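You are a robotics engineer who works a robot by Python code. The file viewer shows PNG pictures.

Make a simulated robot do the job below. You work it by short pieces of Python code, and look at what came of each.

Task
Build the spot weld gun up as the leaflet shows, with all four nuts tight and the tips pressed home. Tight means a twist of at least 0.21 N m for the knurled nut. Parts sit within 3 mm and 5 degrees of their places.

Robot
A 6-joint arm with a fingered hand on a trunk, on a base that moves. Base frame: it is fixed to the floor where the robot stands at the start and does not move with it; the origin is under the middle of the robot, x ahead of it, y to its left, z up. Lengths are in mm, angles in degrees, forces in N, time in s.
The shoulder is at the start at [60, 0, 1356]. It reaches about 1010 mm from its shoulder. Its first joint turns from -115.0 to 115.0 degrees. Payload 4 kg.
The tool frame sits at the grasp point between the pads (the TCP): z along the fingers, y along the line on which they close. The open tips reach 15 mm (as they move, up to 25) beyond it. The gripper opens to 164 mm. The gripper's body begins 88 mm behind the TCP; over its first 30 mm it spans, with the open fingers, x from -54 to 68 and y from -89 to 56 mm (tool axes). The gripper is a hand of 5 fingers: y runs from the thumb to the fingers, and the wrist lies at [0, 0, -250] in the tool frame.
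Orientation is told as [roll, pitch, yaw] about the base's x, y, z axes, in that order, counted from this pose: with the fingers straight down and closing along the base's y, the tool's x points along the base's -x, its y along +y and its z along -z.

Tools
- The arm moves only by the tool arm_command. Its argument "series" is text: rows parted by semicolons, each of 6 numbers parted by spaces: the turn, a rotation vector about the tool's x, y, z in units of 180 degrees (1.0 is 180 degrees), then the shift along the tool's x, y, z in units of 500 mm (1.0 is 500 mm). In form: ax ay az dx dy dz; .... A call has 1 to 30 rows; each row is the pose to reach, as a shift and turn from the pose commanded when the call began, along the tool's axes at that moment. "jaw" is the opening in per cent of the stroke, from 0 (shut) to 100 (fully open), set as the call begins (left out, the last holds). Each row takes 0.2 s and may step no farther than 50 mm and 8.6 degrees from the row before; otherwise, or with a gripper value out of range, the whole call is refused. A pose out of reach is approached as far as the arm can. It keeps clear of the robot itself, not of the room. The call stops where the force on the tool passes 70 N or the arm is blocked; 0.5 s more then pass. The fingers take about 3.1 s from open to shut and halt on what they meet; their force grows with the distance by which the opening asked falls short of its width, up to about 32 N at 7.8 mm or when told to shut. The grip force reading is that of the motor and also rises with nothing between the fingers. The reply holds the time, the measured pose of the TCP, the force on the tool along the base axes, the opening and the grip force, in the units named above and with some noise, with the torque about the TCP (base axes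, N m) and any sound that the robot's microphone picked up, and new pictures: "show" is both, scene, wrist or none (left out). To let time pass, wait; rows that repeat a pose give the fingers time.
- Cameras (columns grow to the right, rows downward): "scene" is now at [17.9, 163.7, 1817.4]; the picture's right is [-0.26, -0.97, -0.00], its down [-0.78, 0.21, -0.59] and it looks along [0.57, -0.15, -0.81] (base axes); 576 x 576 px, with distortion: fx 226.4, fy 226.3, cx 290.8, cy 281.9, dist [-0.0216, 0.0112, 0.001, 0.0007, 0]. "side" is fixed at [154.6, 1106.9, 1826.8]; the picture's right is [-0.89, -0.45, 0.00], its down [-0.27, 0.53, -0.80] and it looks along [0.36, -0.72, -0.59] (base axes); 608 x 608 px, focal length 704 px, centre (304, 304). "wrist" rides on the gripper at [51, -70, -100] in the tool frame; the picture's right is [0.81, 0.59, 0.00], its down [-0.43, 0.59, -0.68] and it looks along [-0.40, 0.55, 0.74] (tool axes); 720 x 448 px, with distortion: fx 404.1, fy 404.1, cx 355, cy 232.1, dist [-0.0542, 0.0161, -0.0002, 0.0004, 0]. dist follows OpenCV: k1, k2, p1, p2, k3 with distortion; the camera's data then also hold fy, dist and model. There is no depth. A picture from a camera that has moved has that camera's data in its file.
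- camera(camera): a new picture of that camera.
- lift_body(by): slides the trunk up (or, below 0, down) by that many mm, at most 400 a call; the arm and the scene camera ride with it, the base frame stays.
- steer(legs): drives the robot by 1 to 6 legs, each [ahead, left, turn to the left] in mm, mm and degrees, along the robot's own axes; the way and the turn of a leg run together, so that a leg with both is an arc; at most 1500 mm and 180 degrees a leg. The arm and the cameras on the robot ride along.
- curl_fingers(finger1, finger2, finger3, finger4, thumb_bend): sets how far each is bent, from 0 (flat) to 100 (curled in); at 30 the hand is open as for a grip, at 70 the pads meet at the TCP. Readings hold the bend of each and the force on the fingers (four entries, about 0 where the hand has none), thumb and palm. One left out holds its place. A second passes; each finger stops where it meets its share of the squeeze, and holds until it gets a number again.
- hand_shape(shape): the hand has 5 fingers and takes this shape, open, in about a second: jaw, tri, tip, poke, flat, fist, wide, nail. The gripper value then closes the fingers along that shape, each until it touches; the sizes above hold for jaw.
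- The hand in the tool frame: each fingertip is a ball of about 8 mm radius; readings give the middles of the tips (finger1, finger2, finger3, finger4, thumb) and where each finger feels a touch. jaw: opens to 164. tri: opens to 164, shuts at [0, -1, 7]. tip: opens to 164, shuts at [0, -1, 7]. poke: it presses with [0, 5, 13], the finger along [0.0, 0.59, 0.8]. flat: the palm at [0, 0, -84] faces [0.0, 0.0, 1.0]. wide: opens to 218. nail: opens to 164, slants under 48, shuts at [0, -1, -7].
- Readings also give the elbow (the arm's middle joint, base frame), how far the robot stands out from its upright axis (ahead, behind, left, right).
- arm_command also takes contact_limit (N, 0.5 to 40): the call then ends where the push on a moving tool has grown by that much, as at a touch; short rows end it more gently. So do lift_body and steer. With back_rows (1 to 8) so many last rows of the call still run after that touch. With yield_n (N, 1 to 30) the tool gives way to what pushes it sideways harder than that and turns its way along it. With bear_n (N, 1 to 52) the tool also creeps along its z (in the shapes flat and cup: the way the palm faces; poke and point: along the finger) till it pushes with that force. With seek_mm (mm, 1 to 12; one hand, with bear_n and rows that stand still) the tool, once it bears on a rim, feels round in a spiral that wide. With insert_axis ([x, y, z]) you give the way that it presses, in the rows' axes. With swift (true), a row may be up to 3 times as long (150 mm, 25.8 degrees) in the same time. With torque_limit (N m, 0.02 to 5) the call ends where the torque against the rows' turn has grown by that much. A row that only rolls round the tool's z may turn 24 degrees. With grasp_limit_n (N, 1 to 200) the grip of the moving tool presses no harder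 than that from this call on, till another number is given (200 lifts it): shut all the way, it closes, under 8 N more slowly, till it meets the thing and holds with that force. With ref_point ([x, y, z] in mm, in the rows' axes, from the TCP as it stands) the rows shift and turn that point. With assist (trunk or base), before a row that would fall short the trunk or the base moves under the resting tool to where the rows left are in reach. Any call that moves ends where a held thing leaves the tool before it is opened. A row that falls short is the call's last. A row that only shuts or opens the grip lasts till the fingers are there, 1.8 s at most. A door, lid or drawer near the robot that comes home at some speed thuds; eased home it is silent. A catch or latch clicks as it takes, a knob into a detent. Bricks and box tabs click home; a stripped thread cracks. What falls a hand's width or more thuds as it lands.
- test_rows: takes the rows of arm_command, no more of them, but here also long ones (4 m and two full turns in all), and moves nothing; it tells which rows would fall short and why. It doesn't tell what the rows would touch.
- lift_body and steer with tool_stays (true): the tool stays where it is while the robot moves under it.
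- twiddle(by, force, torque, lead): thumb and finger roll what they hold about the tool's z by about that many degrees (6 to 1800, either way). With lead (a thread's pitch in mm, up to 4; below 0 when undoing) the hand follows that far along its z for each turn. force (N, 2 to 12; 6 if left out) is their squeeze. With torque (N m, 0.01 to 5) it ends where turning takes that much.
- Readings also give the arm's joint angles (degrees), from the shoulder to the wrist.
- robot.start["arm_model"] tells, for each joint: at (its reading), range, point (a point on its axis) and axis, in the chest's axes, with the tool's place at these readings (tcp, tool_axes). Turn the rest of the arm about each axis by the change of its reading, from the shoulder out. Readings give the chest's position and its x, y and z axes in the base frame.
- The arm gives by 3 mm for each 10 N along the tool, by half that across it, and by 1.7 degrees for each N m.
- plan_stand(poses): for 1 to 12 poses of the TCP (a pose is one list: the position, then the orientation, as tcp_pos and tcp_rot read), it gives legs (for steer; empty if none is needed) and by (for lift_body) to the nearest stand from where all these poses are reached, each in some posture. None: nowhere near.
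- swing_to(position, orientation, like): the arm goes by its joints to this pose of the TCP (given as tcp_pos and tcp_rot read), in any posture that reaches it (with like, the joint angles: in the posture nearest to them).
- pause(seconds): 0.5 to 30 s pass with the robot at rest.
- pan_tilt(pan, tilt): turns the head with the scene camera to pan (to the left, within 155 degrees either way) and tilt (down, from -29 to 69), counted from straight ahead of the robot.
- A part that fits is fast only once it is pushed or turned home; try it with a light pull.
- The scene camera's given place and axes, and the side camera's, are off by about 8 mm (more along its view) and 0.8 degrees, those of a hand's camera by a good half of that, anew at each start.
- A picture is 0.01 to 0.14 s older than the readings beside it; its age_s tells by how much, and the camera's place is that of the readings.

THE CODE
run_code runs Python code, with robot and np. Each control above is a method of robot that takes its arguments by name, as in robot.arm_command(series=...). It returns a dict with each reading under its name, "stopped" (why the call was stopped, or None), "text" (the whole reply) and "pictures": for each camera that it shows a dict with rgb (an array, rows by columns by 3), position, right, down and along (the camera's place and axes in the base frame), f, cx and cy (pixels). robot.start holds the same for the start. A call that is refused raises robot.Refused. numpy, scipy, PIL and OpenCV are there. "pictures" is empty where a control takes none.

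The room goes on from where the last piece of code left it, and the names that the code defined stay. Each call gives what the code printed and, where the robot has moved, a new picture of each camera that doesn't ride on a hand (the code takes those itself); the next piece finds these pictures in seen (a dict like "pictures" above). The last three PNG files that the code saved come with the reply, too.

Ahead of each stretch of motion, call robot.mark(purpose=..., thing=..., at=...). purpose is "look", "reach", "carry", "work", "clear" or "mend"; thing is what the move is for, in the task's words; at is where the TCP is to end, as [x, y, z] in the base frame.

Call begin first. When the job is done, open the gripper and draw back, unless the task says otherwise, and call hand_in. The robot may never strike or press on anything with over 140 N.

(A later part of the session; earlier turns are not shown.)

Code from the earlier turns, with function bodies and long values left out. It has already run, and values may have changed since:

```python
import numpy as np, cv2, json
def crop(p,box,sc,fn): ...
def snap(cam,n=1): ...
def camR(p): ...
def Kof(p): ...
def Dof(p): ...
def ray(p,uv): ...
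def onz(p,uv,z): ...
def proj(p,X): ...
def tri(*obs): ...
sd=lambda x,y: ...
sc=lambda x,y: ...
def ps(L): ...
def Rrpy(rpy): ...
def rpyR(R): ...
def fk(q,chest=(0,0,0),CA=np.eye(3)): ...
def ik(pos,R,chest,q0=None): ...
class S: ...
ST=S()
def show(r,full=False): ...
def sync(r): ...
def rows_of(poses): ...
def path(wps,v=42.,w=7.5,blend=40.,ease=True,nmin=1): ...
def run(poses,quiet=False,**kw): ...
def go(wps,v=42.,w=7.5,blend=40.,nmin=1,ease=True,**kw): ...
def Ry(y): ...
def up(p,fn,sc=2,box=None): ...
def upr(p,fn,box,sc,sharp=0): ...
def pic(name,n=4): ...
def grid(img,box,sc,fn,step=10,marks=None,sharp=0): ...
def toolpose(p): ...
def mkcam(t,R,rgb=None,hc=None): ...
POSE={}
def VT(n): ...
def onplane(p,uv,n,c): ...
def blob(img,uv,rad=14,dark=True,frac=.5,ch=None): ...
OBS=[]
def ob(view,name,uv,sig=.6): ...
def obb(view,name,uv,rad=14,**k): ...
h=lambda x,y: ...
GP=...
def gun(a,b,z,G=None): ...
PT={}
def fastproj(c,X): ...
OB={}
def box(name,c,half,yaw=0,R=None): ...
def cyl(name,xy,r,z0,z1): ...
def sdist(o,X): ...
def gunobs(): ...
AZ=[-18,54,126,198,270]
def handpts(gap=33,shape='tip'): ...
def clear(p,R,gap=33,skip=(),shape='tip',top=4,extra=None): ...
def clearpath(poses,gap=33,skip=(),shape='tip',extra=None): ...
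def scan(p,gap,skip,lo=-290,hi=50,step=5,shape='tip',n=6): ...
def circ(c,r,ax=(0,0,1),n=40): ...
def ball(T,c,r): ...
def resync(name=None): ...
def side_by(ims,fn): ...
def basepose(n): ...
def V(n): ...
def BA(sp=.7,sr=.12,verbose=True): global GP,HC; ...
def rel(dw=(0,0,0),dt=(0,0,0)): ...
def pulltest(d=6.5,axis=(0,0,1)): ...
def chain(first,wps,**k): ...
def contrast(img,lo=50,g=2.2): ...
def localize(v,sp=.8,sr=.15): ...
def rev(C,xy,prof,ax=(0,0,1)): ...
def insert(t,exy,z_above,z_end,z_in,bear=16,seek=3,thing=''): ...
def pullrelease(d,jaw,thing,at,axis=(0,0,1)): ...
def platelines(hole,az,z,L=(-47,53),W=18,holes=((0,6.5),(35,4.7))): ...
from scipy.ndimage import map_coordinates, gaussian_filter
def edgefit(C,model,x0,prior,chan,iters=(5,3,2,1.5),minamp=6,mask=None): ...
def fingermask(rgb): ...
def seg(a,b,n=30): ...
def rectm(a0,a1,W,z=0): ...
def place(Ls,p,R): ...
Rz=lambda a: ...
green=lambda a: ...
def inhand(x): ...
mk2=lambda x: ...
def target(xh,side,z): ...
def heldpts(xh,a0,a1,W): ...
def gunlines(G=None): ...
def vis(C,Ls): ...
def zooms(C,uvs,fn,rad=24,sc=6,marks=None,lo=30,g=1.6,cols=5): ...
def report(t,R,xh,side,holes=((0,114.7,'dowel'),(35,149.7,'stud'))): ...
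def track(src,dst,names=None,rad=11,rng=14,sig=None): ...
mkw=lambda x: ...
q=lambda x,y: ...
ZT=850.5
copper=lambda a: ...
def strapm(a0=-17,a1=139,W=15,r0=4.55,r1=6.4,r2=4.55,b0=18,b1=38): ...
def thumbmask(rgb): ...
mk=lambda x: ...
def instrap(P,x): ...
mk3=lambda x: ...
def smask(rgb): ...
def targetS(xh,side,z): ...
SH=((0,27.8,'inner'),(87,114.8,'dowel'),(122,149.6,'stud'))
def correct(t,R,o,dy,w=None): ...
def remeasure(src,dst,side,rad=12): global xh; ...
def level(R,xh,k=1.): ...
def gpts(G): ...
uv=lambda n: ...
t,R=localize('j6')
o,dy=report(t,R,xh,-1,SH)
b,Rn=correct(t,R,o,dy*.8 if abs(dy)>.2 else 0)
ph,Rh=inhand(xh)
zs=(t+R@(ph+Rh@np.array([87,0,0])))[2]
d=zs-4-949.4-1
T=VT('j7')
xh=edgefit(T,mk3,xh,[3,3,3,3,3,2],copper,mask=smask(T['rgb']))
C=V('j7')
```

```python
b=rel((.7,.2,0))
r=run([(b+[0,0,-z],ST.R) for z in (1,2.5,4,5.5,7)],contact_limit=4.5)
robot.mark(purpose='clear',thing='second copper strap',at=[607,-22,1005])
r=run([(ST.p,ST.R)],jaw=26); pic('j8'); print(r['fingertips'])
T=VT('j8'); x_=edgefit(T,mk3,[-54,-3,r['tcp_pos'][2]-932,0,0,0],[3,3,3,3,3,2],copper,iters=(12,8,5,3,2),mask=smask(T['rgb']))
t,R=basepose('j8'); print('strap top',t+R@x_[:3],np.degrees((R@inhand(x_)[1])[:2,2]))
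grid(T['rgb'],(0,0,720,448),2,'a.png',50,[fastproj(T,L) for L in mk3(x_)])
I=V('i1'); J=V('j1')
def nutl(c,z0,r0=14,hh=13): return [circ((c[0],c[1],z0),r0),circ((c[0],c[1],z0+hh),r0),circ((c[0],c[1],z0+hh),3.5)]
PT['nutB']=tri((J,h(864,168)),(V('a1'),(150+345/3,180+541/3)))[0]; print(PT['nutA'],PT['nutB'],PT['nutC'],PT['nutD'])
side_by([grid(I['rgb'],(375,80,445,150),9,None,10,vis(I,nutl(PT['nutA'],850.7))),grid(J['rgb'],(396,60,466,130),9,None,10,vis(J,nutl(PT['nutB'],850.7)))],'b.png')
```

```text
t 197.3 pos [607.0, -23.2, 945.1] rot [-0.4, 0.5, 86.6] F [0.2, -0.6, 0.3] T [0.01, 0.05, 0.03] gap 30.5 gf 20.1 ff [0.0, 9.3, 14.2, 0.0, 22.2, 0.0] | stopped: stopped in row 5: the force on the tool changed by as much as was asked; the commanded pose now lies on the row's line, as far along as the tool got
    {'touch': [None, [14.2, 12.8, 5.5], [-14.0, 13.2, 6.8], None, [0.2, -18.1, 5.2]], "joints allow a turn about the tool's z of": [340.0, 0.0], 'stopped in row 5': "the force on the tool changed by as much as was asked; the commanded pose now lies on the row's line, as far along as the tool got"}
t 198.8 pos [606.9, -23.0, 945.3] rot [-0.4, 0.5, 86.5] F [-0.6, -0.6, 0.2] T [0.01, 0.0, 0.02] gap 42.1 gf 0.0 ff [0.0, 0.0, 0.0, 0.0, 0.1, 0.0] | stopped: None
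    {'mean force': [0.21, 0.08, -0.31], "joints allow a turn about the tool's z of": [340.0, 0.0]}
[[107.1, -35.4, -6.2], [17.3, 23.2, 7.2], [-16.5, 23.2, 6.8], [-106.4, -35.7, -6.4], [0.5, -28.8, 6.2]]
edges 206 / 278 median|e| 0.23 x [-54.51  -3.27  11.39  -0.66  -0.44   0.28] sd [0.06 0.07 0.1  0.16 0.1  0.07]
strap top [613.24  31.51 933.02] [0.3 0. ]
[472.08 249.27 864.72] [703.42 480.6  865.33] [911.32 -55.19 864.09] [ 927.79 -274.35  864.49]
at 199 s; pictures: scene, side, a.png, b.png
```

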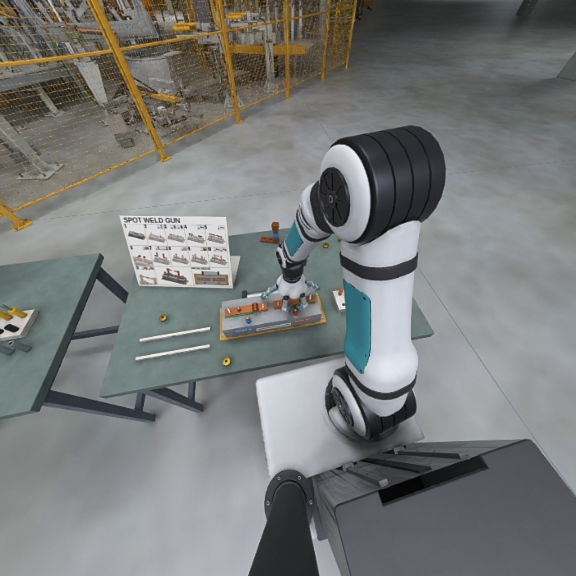

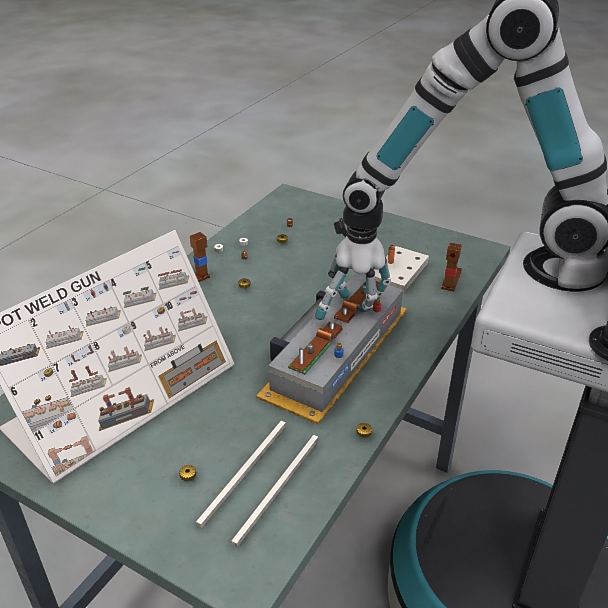

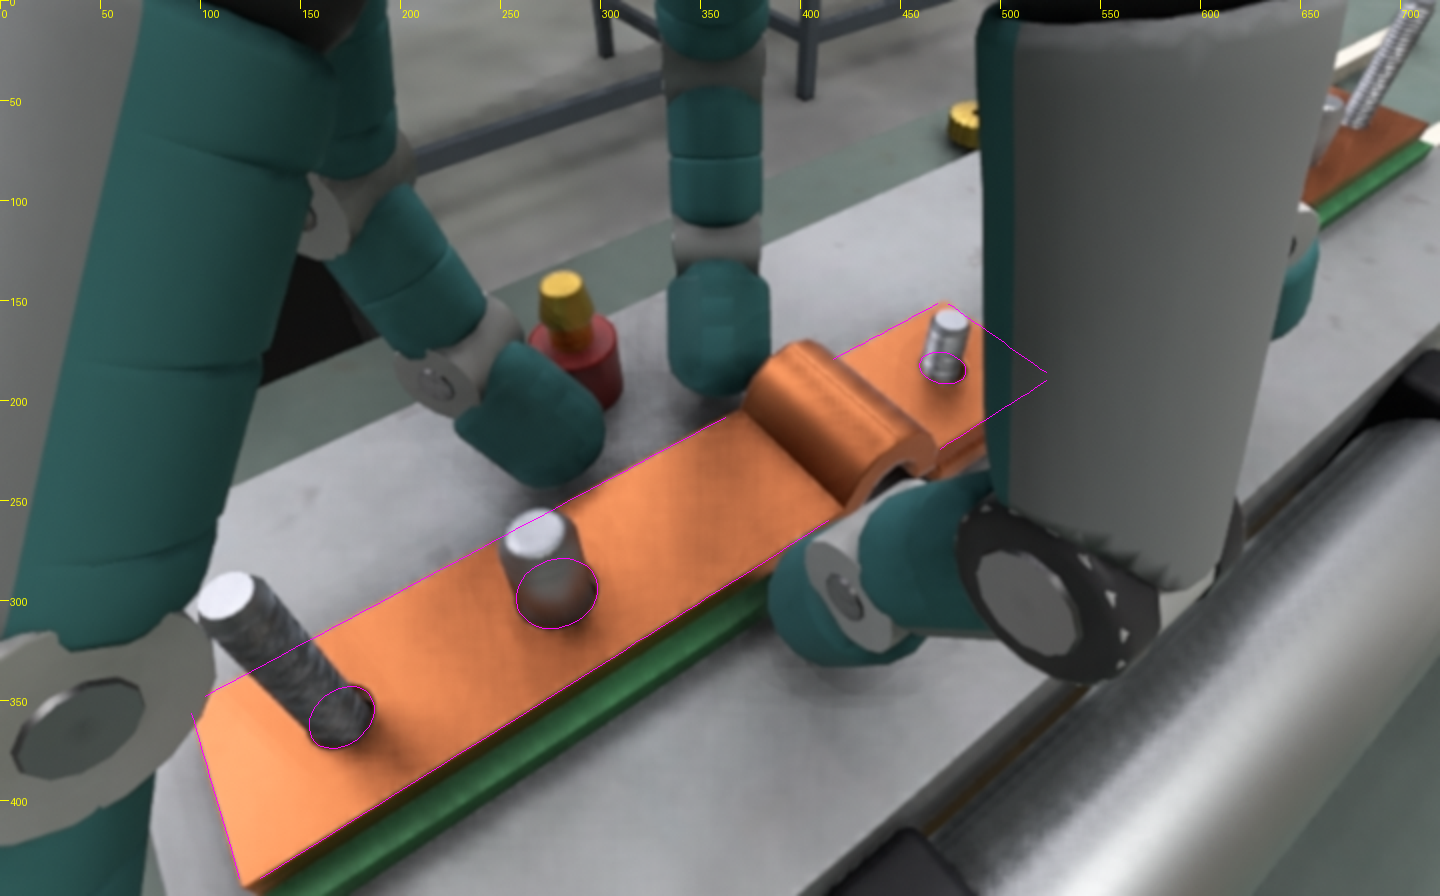

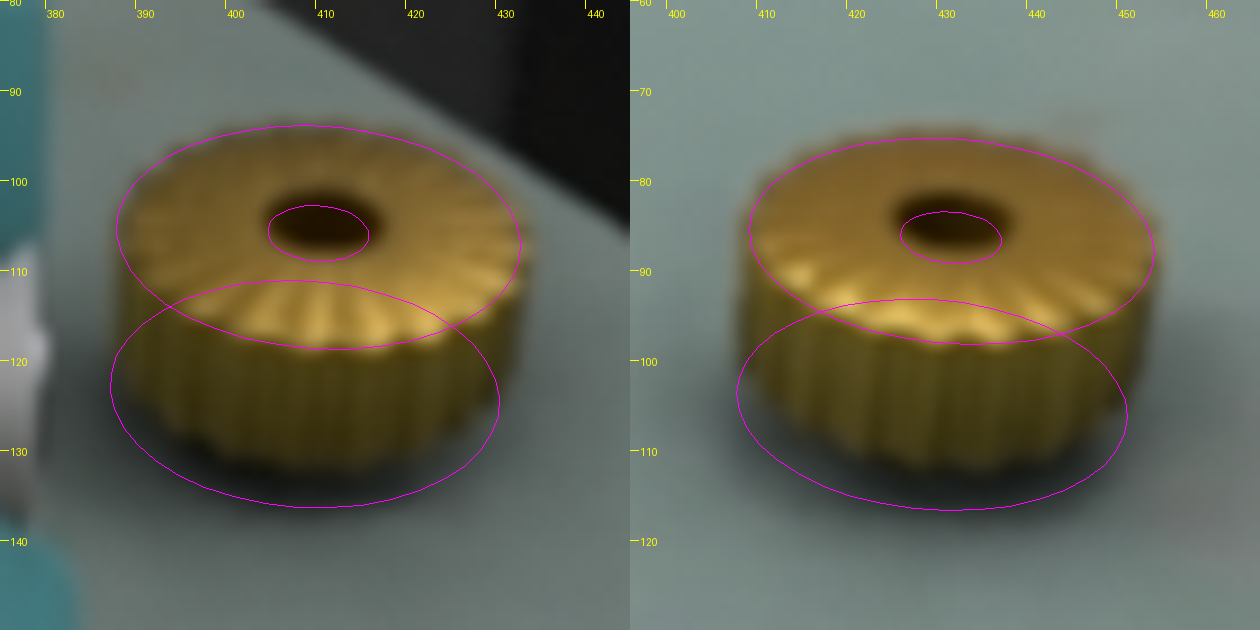

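```python
box('strapR',gun(-90,0,7),(15,78,2.5),GP['yaw'])
for s,n in((1,'L'),(-1,'R')):
    box('strap'+n,gun(s*90,0,7),(15,78,2.5),GP['yaw'])
    box('bump'+n,gun(s*57,0,11),(15,11.5,2.5),GP['yaw']); box('bumpb'+n,gun(s*57,0,13),(15,9,3.5),GP['yaw']); box('bumpc'+n,gun(s*57,0,14),(15,5,5),GP['yaw'])
_hp=handpts
def handpts(gap=33,shape='tip'):
    P,names=_hp(gap,shape); P=list(P); names=list(names)
    if shape!='jaw':
        for i in(0,3):
            e=np.array([np.cos(np.radians(AZ[i])),np.sin(np.radians(AZ[i]))])
            for js in ([(45,-100),(74,-52),(89,-23),(106,-1)],[(45,-100),(71,-48),(82,-16),(93,6)]):
                for a,b in zip(js[:-1],js[1:]):
                    for t in np.linspace(0,1,6):
                        q=np.array(a)*(1-t)+np.array(b)*t; P.append([*(e*q[0]),q[1],9.5]); names.append('f%d'%(i+1))
    return np.array(P,float),names
for s,n in((1,'L'),(-1,'R')):
    for y in range(-150,-40,6):
        c=clear(gun(s*28,0,26.5),Ry(y),32,skip=('gun','studi'+n,'strapL','strapR','padL','padR','plateL','plateR'),top=3)
        if c[0][0]>-1: print(n,y,c)
for nm,bx in(('g10',(430,95,470,175)),('h6',(245,195,295,280)),('c5',(410,140,445,205))):
    C=V(nm); side=1 if nm=='h6' else -1
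    zs=np.arange(12,42,.05); X=np.array([gun(side*149.7,0,z) for z in zs]); d=C['position']-X[0]; d[2]=0; d/=np.linalg.norm(d); lat=np.cross([0,0,1],d)
    G=C['rgb'].astype(float).mean(2); pr=0
    best=[]
    for an in(-50,-30,-10,10,30,50):
        u=fastproj(C,X+4*(d*np.cos(np.radians(an))+lat*np.sin(np.radians(an)))); v=map_coordinates(G,[u[:,1]-.5,u[:,0]-.5],order=3); v=v-gaussian_filter(v,40)
        F=np.abs(np.fft.rfft(v*np.hanning(len(v)),8192)); fr=np.fft.rfftfreq(8192,.05); pr=pr+F
    k=(fr>.2)&(fr<1.5); print(nm,'pitch',1/fr[k][pr[k].argmax()])
```

```text
L -126 [(0.6, 'bumpL', 'th'), (0.8, 'bumpbL', 'th'), (3.7, 'bumpcL', 'th')]
L -102 [(-0.3, 'dowL', 'f1'), (-0.2, 'fitRg2', 'f4'), (2.4, 'bumpL', 'f2')]
R -60 [(0.5, 'bumpR', 'th'), (0.5, 'bumpbR', 'th'), (3.5, 'bumpcR', 'th')]
g10 pitch 2.8248275862068963
h6 pitch 2.9049645390070924
c5 pitch 3.357377049180328
at 199 s; pictures: none, as the robot has not moved
```

```python
_sd=sdist
def sdist(o,X):
    if o[0]=='h':
        Y=(X-o[1])@o[4]; q=np.c_[np.hypot(Y[:,1],Y[:,2])-o[2],np.abs(Y[:,0])-o[3]]
        return np.linalg.norm(np.maximum(q,0),axis=1)+np.minimum(q.max(1),0)
    return _sd(o,X)
for s,n in((1,'L'),(-1,'R')):
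    OB.pop('bumpb'+n);OB.pop('bumpc'+n); OB['bump'+n]=('h',gun(s*56.8,0,7.8),11.7,15,Rz(GP['yaw']))
for s,n,lo,hi in((1,'L',-238,102),(-1,'R',-245,95)):
    print(n); scan(gun(s*28,0,27),32,('gun','studi'+n,'strapL','strapR','padL','padR','plateL','plateR'),lo=lo,hi=hi,step=2,n=8)
C=V('h6'); C2=V('g9')
side_by([grid(C['rgb'],(240,180,310,290),8,None,10),grid(C2['rgb'],(415,100,475,200),8,None,10),grid(V('j8')['rgb'],(95,280,195,380),7,None,10)],'a.png')
```

```text
L
    -124 [(2.0, 'bumpL', 'th'), (3.5, 'dowL', 'f1')]
    92 [(2.0, 'bumpL', 'f3'), (3.5, 'dowL', 'f4')]
    -238 [(0.4, 'bumpL', 'th'), (11.8, 'dowL', 'f4')]
    -94 [(-0.1, 'fitRg2', 'f4'), (0.4, 'bumpL', 'f2')]
    -102 [(-0.2, 'dowL', 'f1'), (0.2, 'fitRg2', 'f4')]
    -98 [(-0.6, 'fitRg2', 'f4'), (1.8, 'bumpL', 'f2')]
    -4 [(-4.9, 'bumpL', 'f2'), (10.6, 'studiR', 'th')]
    -78 [(-5.7, 'bumpR', 'f4'), (-4.4, 'bumpL', 'f2')]
R
    57 [(2.4, 'bumpR', 'th'), (3.1, 'dowR', 'f1')]
    -63 [(2.1, 'bumpR', 'th'), (3.2, 'dowR', 'f4')]
    81 [(2.1, 'bumpR', 'f2'), (3.2, 'dowR', 'f1')]
    -93 [(0.2, 'bumpR', 'f3'), (0.2, 'fitBg2', 'f1')]
    -85 [(0.0, 'fitBg2', 'f1'), (0.1, 'dowR', 'f4')]
    -89 [(-0.6, 'fitBg2', 'f1'), (1.6, 'bumpR', 'f3')]
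    -183 [(-4.9, 'bumpR', 'f3'), (10.1, 'studiL', 'th')]
    -113 [(-5.7, 'bumpL', 'f1'), (-5.1, 'bumpR', 'f3')]
at 199 s; pictures: a.png
```

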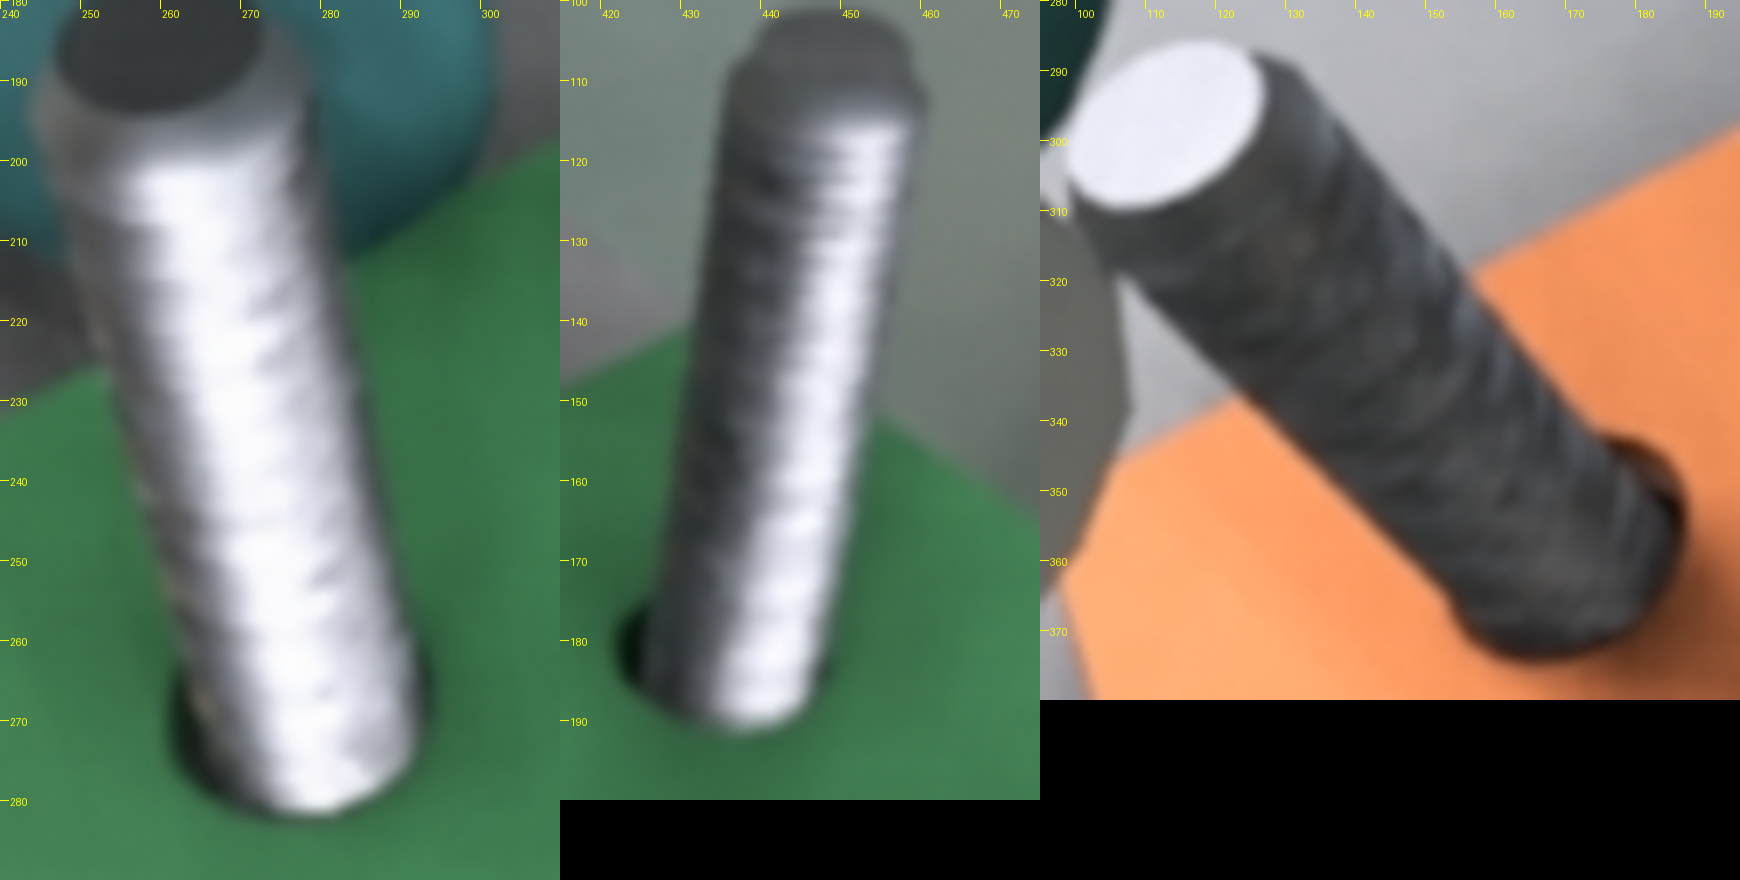

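```python
cyl('nutA',PT['nutA'],15,ZT,ZT+14);cyl('nutB',PT['nutB'],15,ZT,ZT+14)
g=PT['nutA'].copy(); g[2]=867.5
print(clear(g,Ry(84),42,skip=('nutA','table')))
ST.p=np.array([606.7,-22.6,944.7])
robot.mark(purpose='reach',thing='knurled nut',at=g.tolist())
poses=chain(path([(rel((0,0,28)),ST.R)],v=18,ease=False),[(rel((-3,5,62)),Ry(86)),(g+[15,-25,125],Ry(84)),(g+[0,0,70],Ry(84)),(g+[0,0,35],Ry(84))],blend=60)
print(len(poses),clearpath(poses[1:],44),robot.test_rows(series=rows_of(poses))['text'])
r=run(poses); print(r['fingertips']); pic('k1')
C=V('k1'); grid(C['rgb'],(200,130,520,400),4,'a.png',20,vis(C,nutl(PT['nutA'],854.5,14.5,10)))
```

```text
[(13.6, 'rail2', 'f4'), (20.7, 'gun', 'th'), (29.6, 'fitBg2', 'cam'), (35.3, 'fitBg', 'cam')]
13 [(4.1, 'bumpR', 'f3', 0), (8.3, 'strapL', 'f4', 0), (8.4, 'strapR', 'f3', 0), (8.7, 'fitRg', 'f2', 0), (10.0, 'fitRg2', 'f2', 0)] every row is in reach
fingertips at the last pose, as now bent (base frame): [[496.0, 140.0, 908.0], [447.0, 235.0, 895.0], [451.0, 269.0, 895.0], [518.0, 352.0, 908.0], [501.0, 247.0, 896.0]]
t 201.9 pos [472.5, 248.3, 898.8] rot [-0.1, -0.2, 84.2] F [-0.3, -0.6, 0.2] T [0.04, -0.02, 0.01] gap 41.7 gf 0.1 ff [0.0, 0.1, 0.0, 0.0, 0.0, 0.0] | stopped: None
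    {"joints allow a turn about the tool's z of": [290.0, -50.0]}
[[111.9, -35.9, -10.0], [17.1, 23.8, 6.7], [-16.5, 23.2, 6.8], [-112.5, -36.9, -10.9], [0.5, -28.8, 6.2]]
at 202 s; pictures: scene, side, a.png
```

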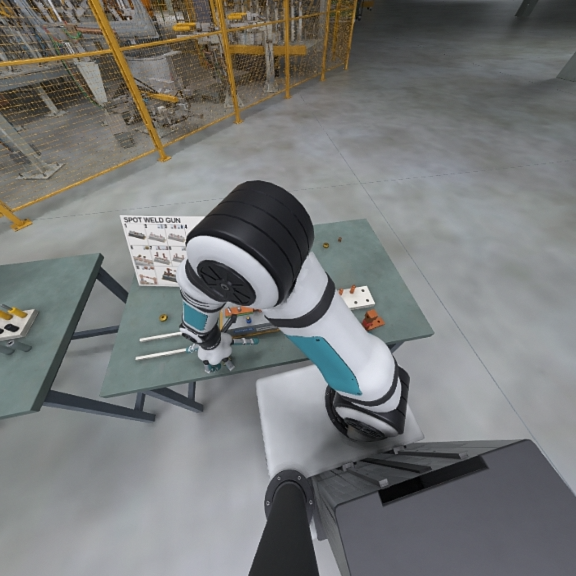

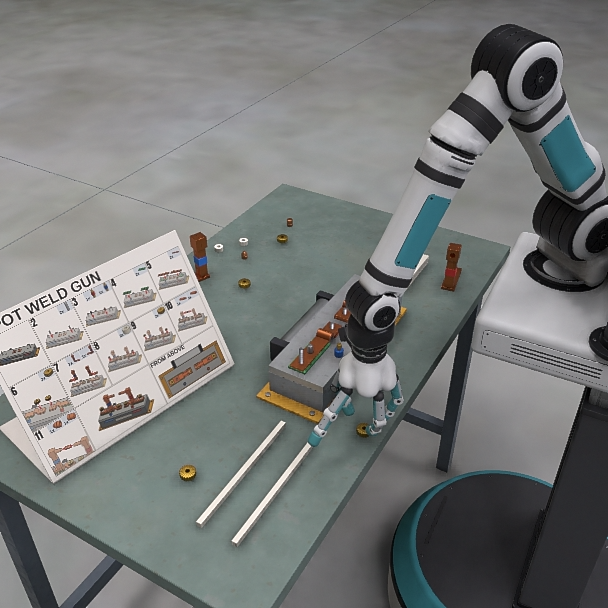

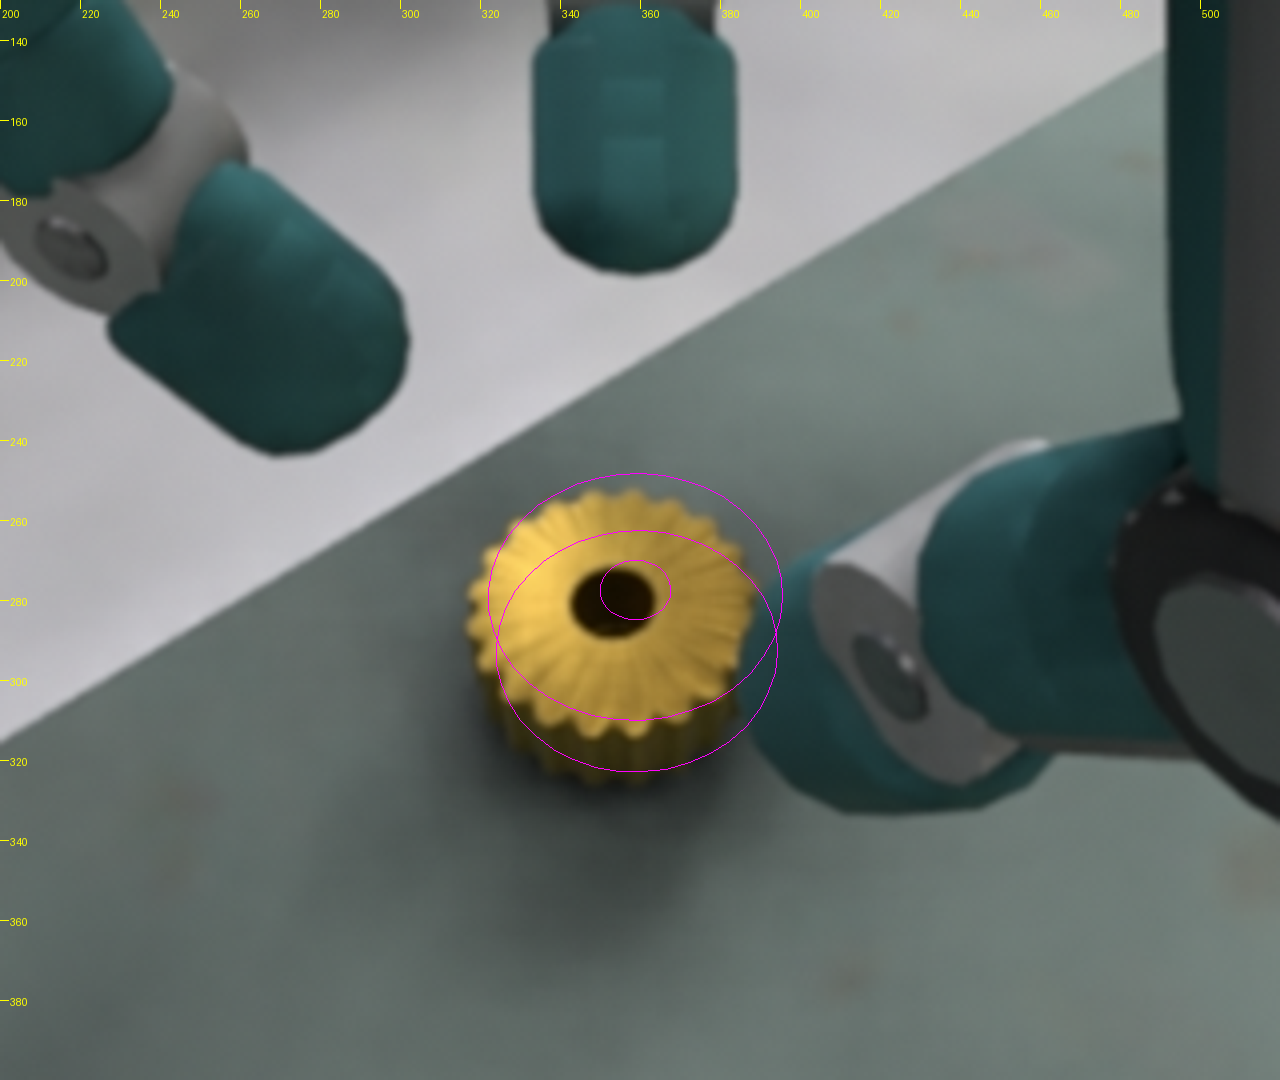

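```python
def nutspot(n,uv=None,ztop=None,rad=18):
    C=V(n); c,s=blob(C['rgb'],uv,rad); X=onz(C,c,ztop); t,R=POSE.get(n) or basepose(n); print(n,'hole px',c,s,'world',X,'tool',R.T@(X-t)); return X,t,R
X,t,R=nutspot('k1',(353.2,280.6),864.6)
ST.p=t.copy(); g=X.copy(); g[2]=867.0
r=go([(g+[0,0,16],ST.R),(g,ST.R)],v=12,blend=12,contact_limit=3); pic('k2')
r=run([(ST.p,ST.R)]*2,jaw=0,grasp_limit_n=12); print(r['fingertips']); pic('k3')
robot.mark(purpose='carry',thing='knurled nut',at=gun(-28,0,39).tolist())
side_by([grid(V(n)['rgb'],(260,150,460,330),3.5,None,20) for n in('k2','k3')],'a.png')
```

```text
k1 hole px [353.49 280.79] (17.215714772542317, 20.74505360921224) world [471.9  246.61 864.6 ] tool [ 1.89  0.12 34.27]
t 203.7 pos [471.9, 247.6, 870.4] rot [-0.1, -0.2, 84.2] F [1.0, 0.5, 0.1] T [-0.01, 0.04, -0.01] gap 41.7 gf 0.1 ff [0.0, 0.0, 0.0, 0.1, 0.0, 0.1] | stopped: None
    {"joints allow a turn about the tool's z of": [290.0, -50.0]}
t 205.2 pos [471.8, 247.7, 870.4] rot [-0.1, -0.2, 84.2] F [0.2, -0.7, 0.4] T [-0.01, -0.01, -0.01] gap 22.1 gf 8.5 ff [0.0, 3.3, 5.0, 0.1, 7.5, 0.1] | stopped: None
    {'mean force': [0.14, 0.14, 0.32], 'touch': [None, [7.0, 9.3, 7.6], [-8.4, 9.9, 6.7], None, [-1.1, -15.5, 7.3]], "joints allow a turn about the tool's z of": [290.0, -50.0]}
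[[107.2, -35.0, -5.2], [11.1, 14.2, 6.0], [-11.0, 16.0, 7.0], [-107.1, -35.5, -6.1], [0.1, -20.7, 7.8]]
at 205 s; pictures: scene, side, a.png
```

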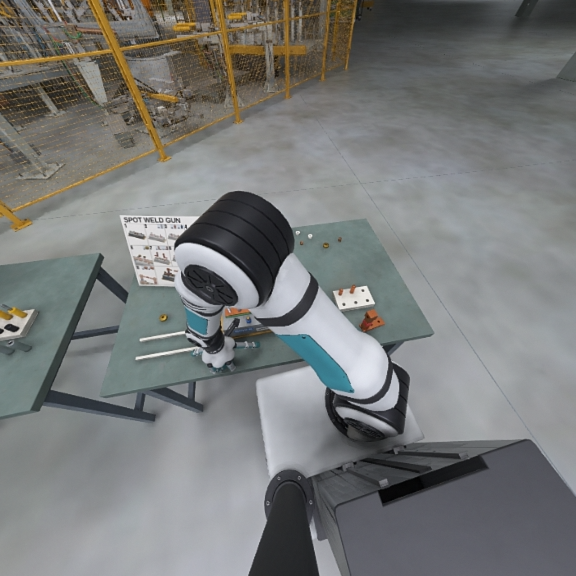

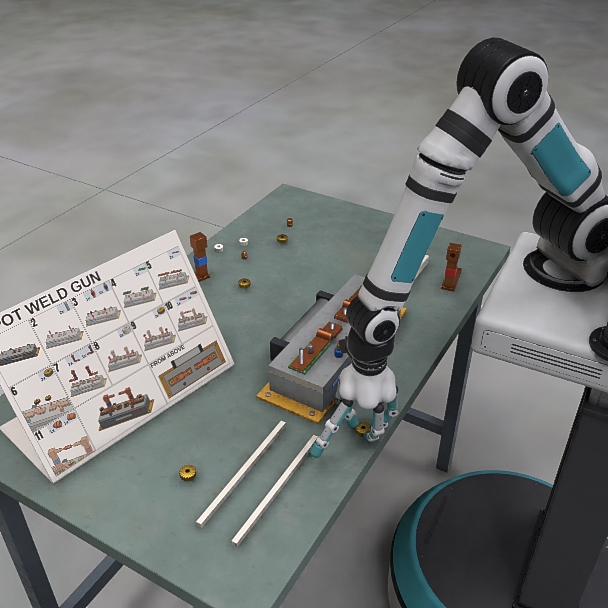

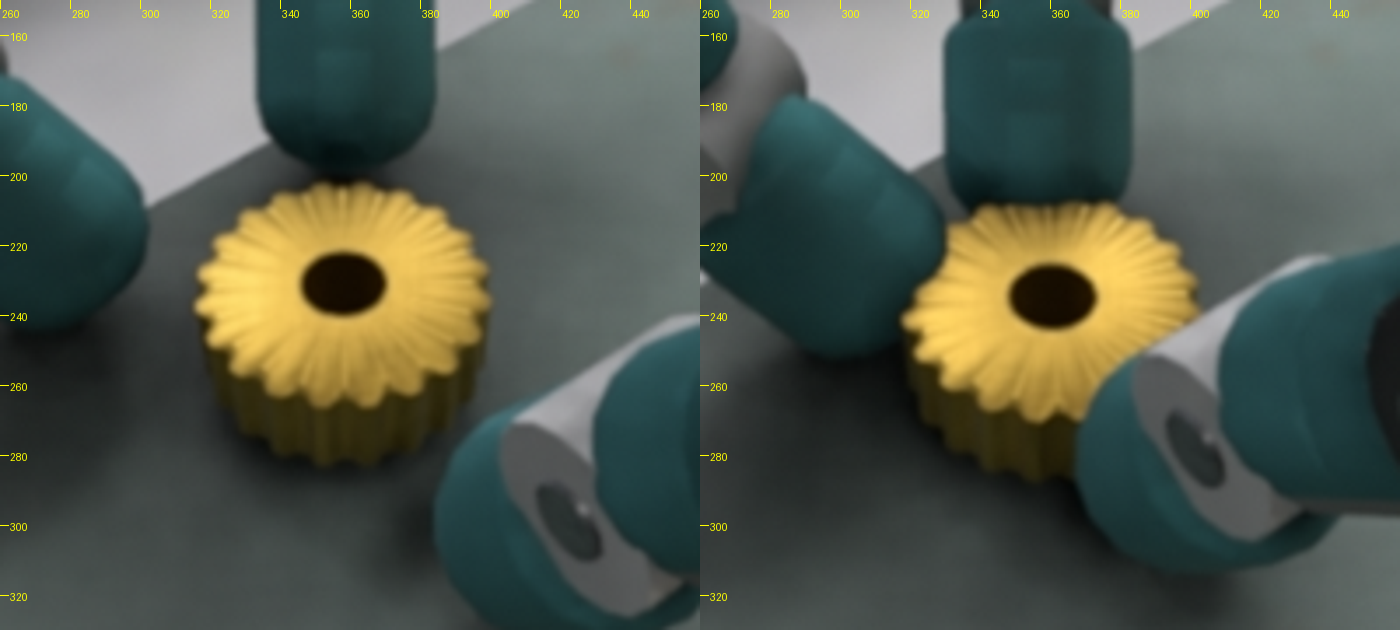

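```python
def nutfit(n,x0=(0,0,3)):
    T=VT(n); mk=lambda x:[circ(x,4.15)]
    c,s=blob(T['rgb'],fastproj(T,np.array(x0,float))[0],18)
    G=T['rgb']; 
    # hole centre plus the left rim give the height
    return c,s
for n in('k2','k3'):
    c,s=nutfit(n,(0,0,5)); print(c,s,[onz(VT(n),c,z) for z in(4,5,6)])
robot.mark(purpose='mend',thing='knurled nut',at=[472,247,867.5])
r=run([(ST.p,ST.R)]*2,jaw=21)
r=run([(rel((0,0,-2.8),(.6,-1,0)),ST.R)]*2,contact_limit=3)
r=run([(ST.p,ST.R)]*2,jaw=0,grasp_limit_n=12); print(r['fingertips']); pic('k4')
c,s=nutfit('k4',(0,0,2.5)); print(c,s,[onz(VT('k4'),c,z) for z in(1.5,2.5,3.5)])
grid(V('k4')['rgb'],(260,150,460,330),4,'a.png',20)
```

```text
[358.16 231.18] (18.113768259684246, 24.012657165527344) [array([ 0.2 , -1.58,  4.  ]), array([-0.28, -0.87,  5.  ]), array([-0.77, -0.17,  6.  ])]
[360.68 234.83] (18.426371256510418, 24.39092254638672) [array([ 0.46, -3.37,  4.  ]), array([-0.02, -2.69,  5.  ]), array([-0.5, -2. ,  6. ])]
t 206.6 pos [471.6, 247.7, 870.3] rot [-0.1, -0.2, 84.2] F [0.3, -0.3, 0.6] T [0.06, 0.01, -0.01] gap 34.1 gf 0.1 ff [0.0, 0.0, 0.0, 0.0, 0.0, 0.0] | stopped: None
    {'mean force': [-0.06, -0.23, 0.39], "joints allow a turn about the tool's z of": [290.0, -50.0]}
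t 207.4 pos [473.1, 245.6, 867.5] rot [-0.1, -0.2, 84.2] F [0.4, 0.4, 0.7] T [0.0, -0.05, -0.03] gap 33.4 gf 0.0 ff [0.1, 0.1, 0.0, 0.0, 0.0, 0.1] | stopped: None
    {"joints allow a turn about the tool's z of": [290.0, -50.0]}
t 208.7 pos [473.1, 245.7, 867.5] rot [-0.1, -0.2, 84.2] F [1.0, -0.2, 0.2] T [0.03, 0.02, 0.03] gap 20.8 gf 8.3 ff [0.0, 4.5, 6.4, 0.0, 9.0, 0.0] | stopped: None
    {'mean force': [-0.04, 0.11, 0.33], 'touch': [None, [7.1, 9.1, 6.5], [-7.6, 11.1, 7.1], None, [-0.8, -13.5, 6.9]], "joints allow a turn about the tool's z of": [290.0, -50.0]}
[[103.6, -33.9, -3.1], [11.0, 14.2, 6.4], [-11.2, 16.1, 7.7], [-107.2, -35.0, -6.3], [0.5, -19.4, 6.1]]
[360.65 226.26] (17.923865000406902, 24.85955301920573) [array([-0.49, -2.1 ,  1.5 ]), array([-1.  , -1.38,  2.5 ]), array([-1.5 , -0.66,  3.5 ])]
at 209 s; pictures: scene, side, a.png
```

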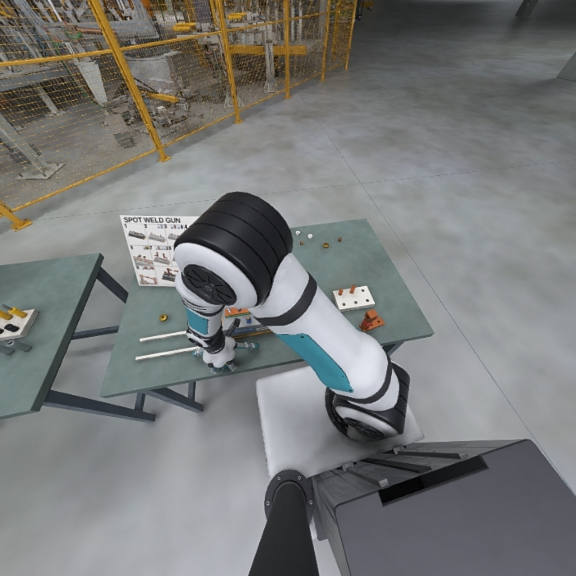

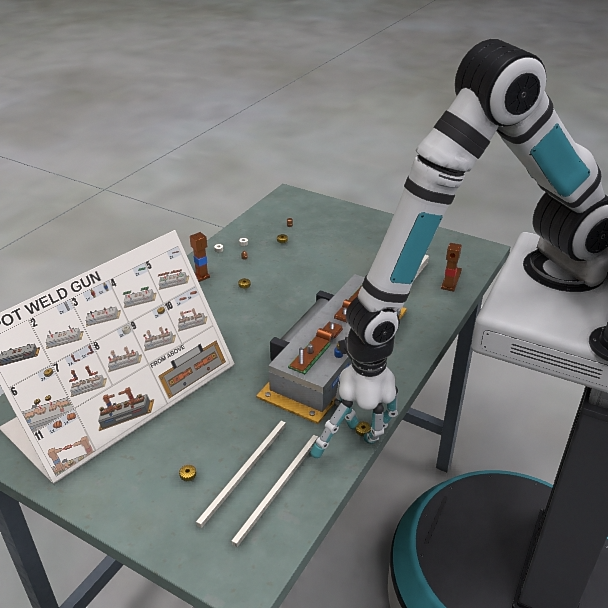

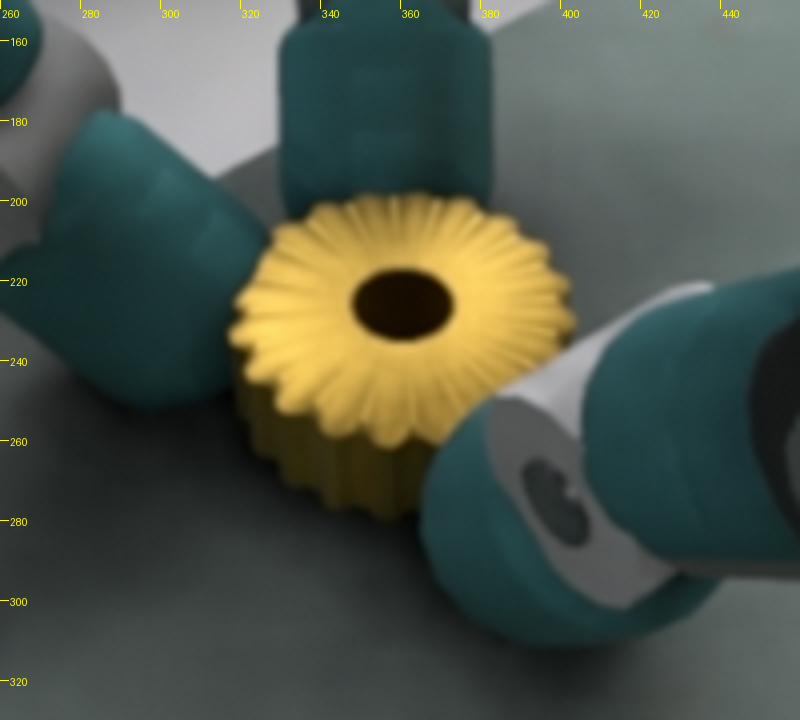

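```python
del OB['nutA']
robot.mark(purpose='carry',thing='knurled nut',at=gun(-28,0,39).tolist())
resync('k4'); p0=ST.p.copy(); Rn=Ry(81); nh=np.array([-1.15,-1.1,2.8])
pT=gun(-28,0,0)-Rn@np.array([nh[0],nh[1],0]); pT[2]=974
heldN=np.array([[0,0,9,15]],float)
poses=chain(path([(p0+[0,0,22],ST.R)],v=12,ease=False),[(p0+[8,-10,128],Ry(83)),(pT+[-25,25,30],Rn),(pT+[0,0,20],Rn),(pT,Rn)],blend=60)
print(len(poses),clearpath(poses,26,extra=heldN,skip=('table',)))
r=run(poses); pic('k5')
C=V('k5'); grid(C['rgb'],(0,0,720,448),2,'a.png',50,vis(C,gunlines()+[circ(gun(-28,0,9.5),4)]))
```

```text
12 [(4.1, 'studiR', 'held', 11), (12.3, 'dowR', 'f1', 11), (13.2, 'rail2', 'f4', 0), (14.9, 'studR', 'f1', 11), (17.4, 'bumpR', 'held', 11)]
t 211.6 pos [611.2, 32.4, 974.7] rot [0.2, 0.1, 81.2] F [-0.5, 0.4, -0.6] T [0.0, -0.03, 0.02] gap 19.9 gf 8.2 ff [0.0, 4.4, 7.4, 0.0, 10.1, 0.1] | stopped: None
    {'touch': [None, [7.1, 7.9, 7.3], [-8.7, 11.5, 8.3], None, [-1.4, -14.1, 6.2]], "joints allow a turn about the tool's z of": [320.0, -10.0]}
at 212 s; pictures: scene, side, a.png
```

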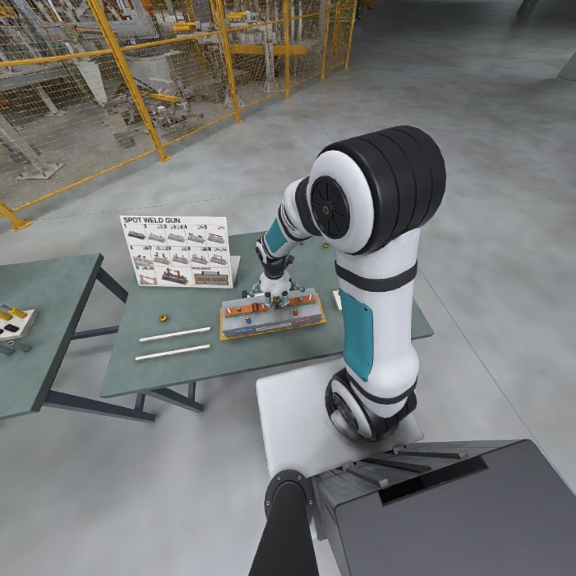

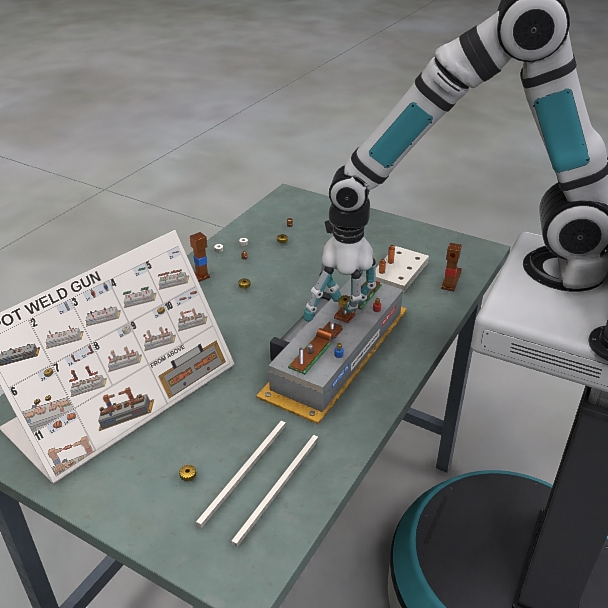

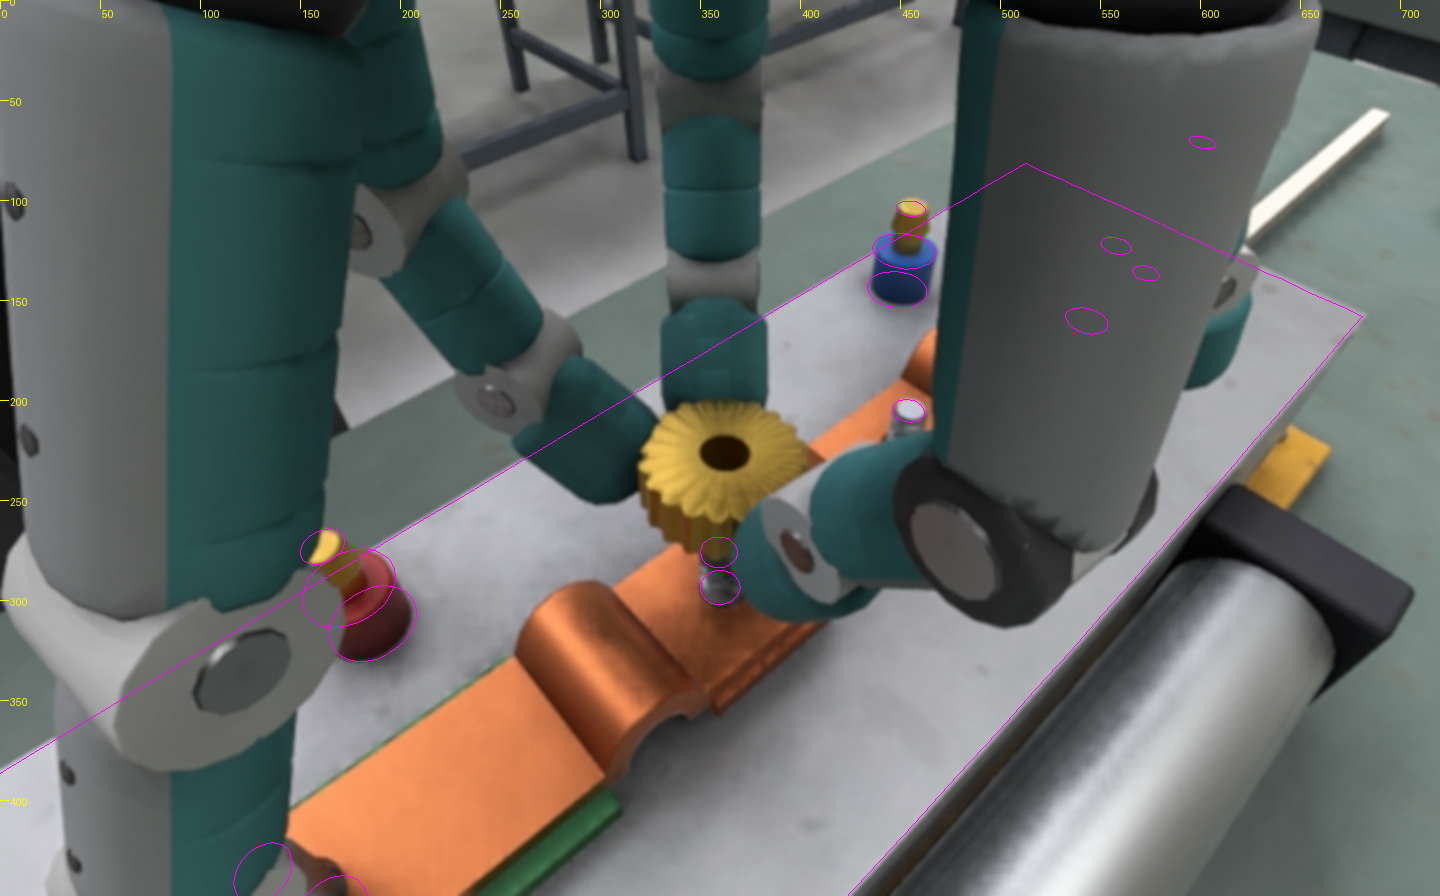

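```python
GP['fitz']=28.
_g2=gpts
def gpts(G):
    D=_g2(G)
    for s,n in((1,'Blue'),(-1,'Red')): D['fit%stop'%n]=gun(s*G['fit'],-G['fitb'],G['fitz'],G)
    return D
obb('k5','studiL',h(908,410),10,dark=False,ch=[0,0,1]); ob('k5','fitBluetop',h(912,206),.6); ob('k5','topBL',h(1365,315),.6); ob('k5','plBL',h(1331,450),.8); ob('k5','gpRa',h(619,806),.7)
ob('j8','fitRedtop',h(561,283),.6); ob('j8','studR',h(225,596),.6); ob('j8','dowRtop',h(535,533),.5); ob('j8','studiR',h(951,319),.5); ob('i10','fitBluetop',(120+502/2.8,100+104/2.8),.6); ob('i10','dowLtop',(120+900/2.8,100+226/2.8),.5)
OBS[:]=[o for o in OBS if o[1] not in('studRpl','dowRpl')]; PT.pop('studRpl');PT.pop('dowRpl')
BA(verbose=False); t,R=localize('k5')
T=VT('k5'); c,s=blob(T['rgb'],(362.5,226.5),18); print(c,s,[onz(T,c,z) for z in(2,3,4)],'stud in tool',R.T@(PT['studiR']-t))
def nutlines(p,R=np.eye(3)): return place([circ((0,0,0),4.15),circ((0,0,0),14.5),circ((0,0,10),14.5)],np.array(p),R)
C=V('k5'); grid(C['rgb'],(300,180,420,320),7,'a.png',10,[fastproj(T,L) for L in nutlines(onz(T,c,3))]+vis(C,[circ(gun(-28,0,9.5),4),circ(gun(-28,0,21),4)]))
```

```text
k5 studiL [455.4  204.58] [ 9.6 13.7] [ 1.4  -0.42]
cost 113.5 n 375 HC [-0.19 -3.9   0.8  -0.2   0.21  0.35] +- [0.2  0.23 0.3  0.06 0.05 0.05]
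{'x': 614.34, 'y': 59.18, 'z': 922.98, 'yaw': -3.31, 'hole': 114.78, 'fit': 84.84, 'fitb': 47.17, 'stud': 149.83, 'studz': 44.01, 'si': 28.01, 'siz': 22.26, 'L': 179.27, 'W': 59.84, 'bL': 192.56, 'bW': 50.04, 'bz': -62.3, 'pL': 204.43, 'pW': 69.37, 'pz': -66.72, 'pad': 15.55, 'padz': 4.54, 'boff': -4.9, 'padb': 16.96, 'poff': 0.31, 'dowz': 26.17, 'fitz': 28.29} [0.16 0.15 0.39 0.05]
large: {('b1', 'padLBL'): [-0.0, -2.1], ('b1', 'padLFR'): [0.3, 2.1], ('b2', 'padLFR'): [-1.8, -0.6], ('b2', 'padRFL'): [-0.6, 1.5], ('g1', 'plBR'): [0.4, -1.7], ('i10', 'padLBR'): [-3.4, 0.5], ('j4', 'studR'): [0.3, -1.9]}
k5 corr [-0.17  0.04 -0.5  -0.03  0.05  0.04] res {'studiL': [-0.1, -0.0], 'fitBluetop': [0.4, 0.2], 'topBL': [-0.1, 0.2], 'plBL': [-0.3, -0.6], 'gpRa': [0.1, 0.1]}
  pose [610.65  32.05 974.23] [ 0.26  0.21 81.36]
[362.55 226.55] (18.142559051513672, 24.748021443684895) [array([-1.13, -2.13,  2.  ]), array([-1.64, -1.41,  3.  ]), array([-2.15, -0.7 ,  4.  ])] stud in tool [ 0.41 -2.31 28.99]
at 212 s; pictures: a.png
```

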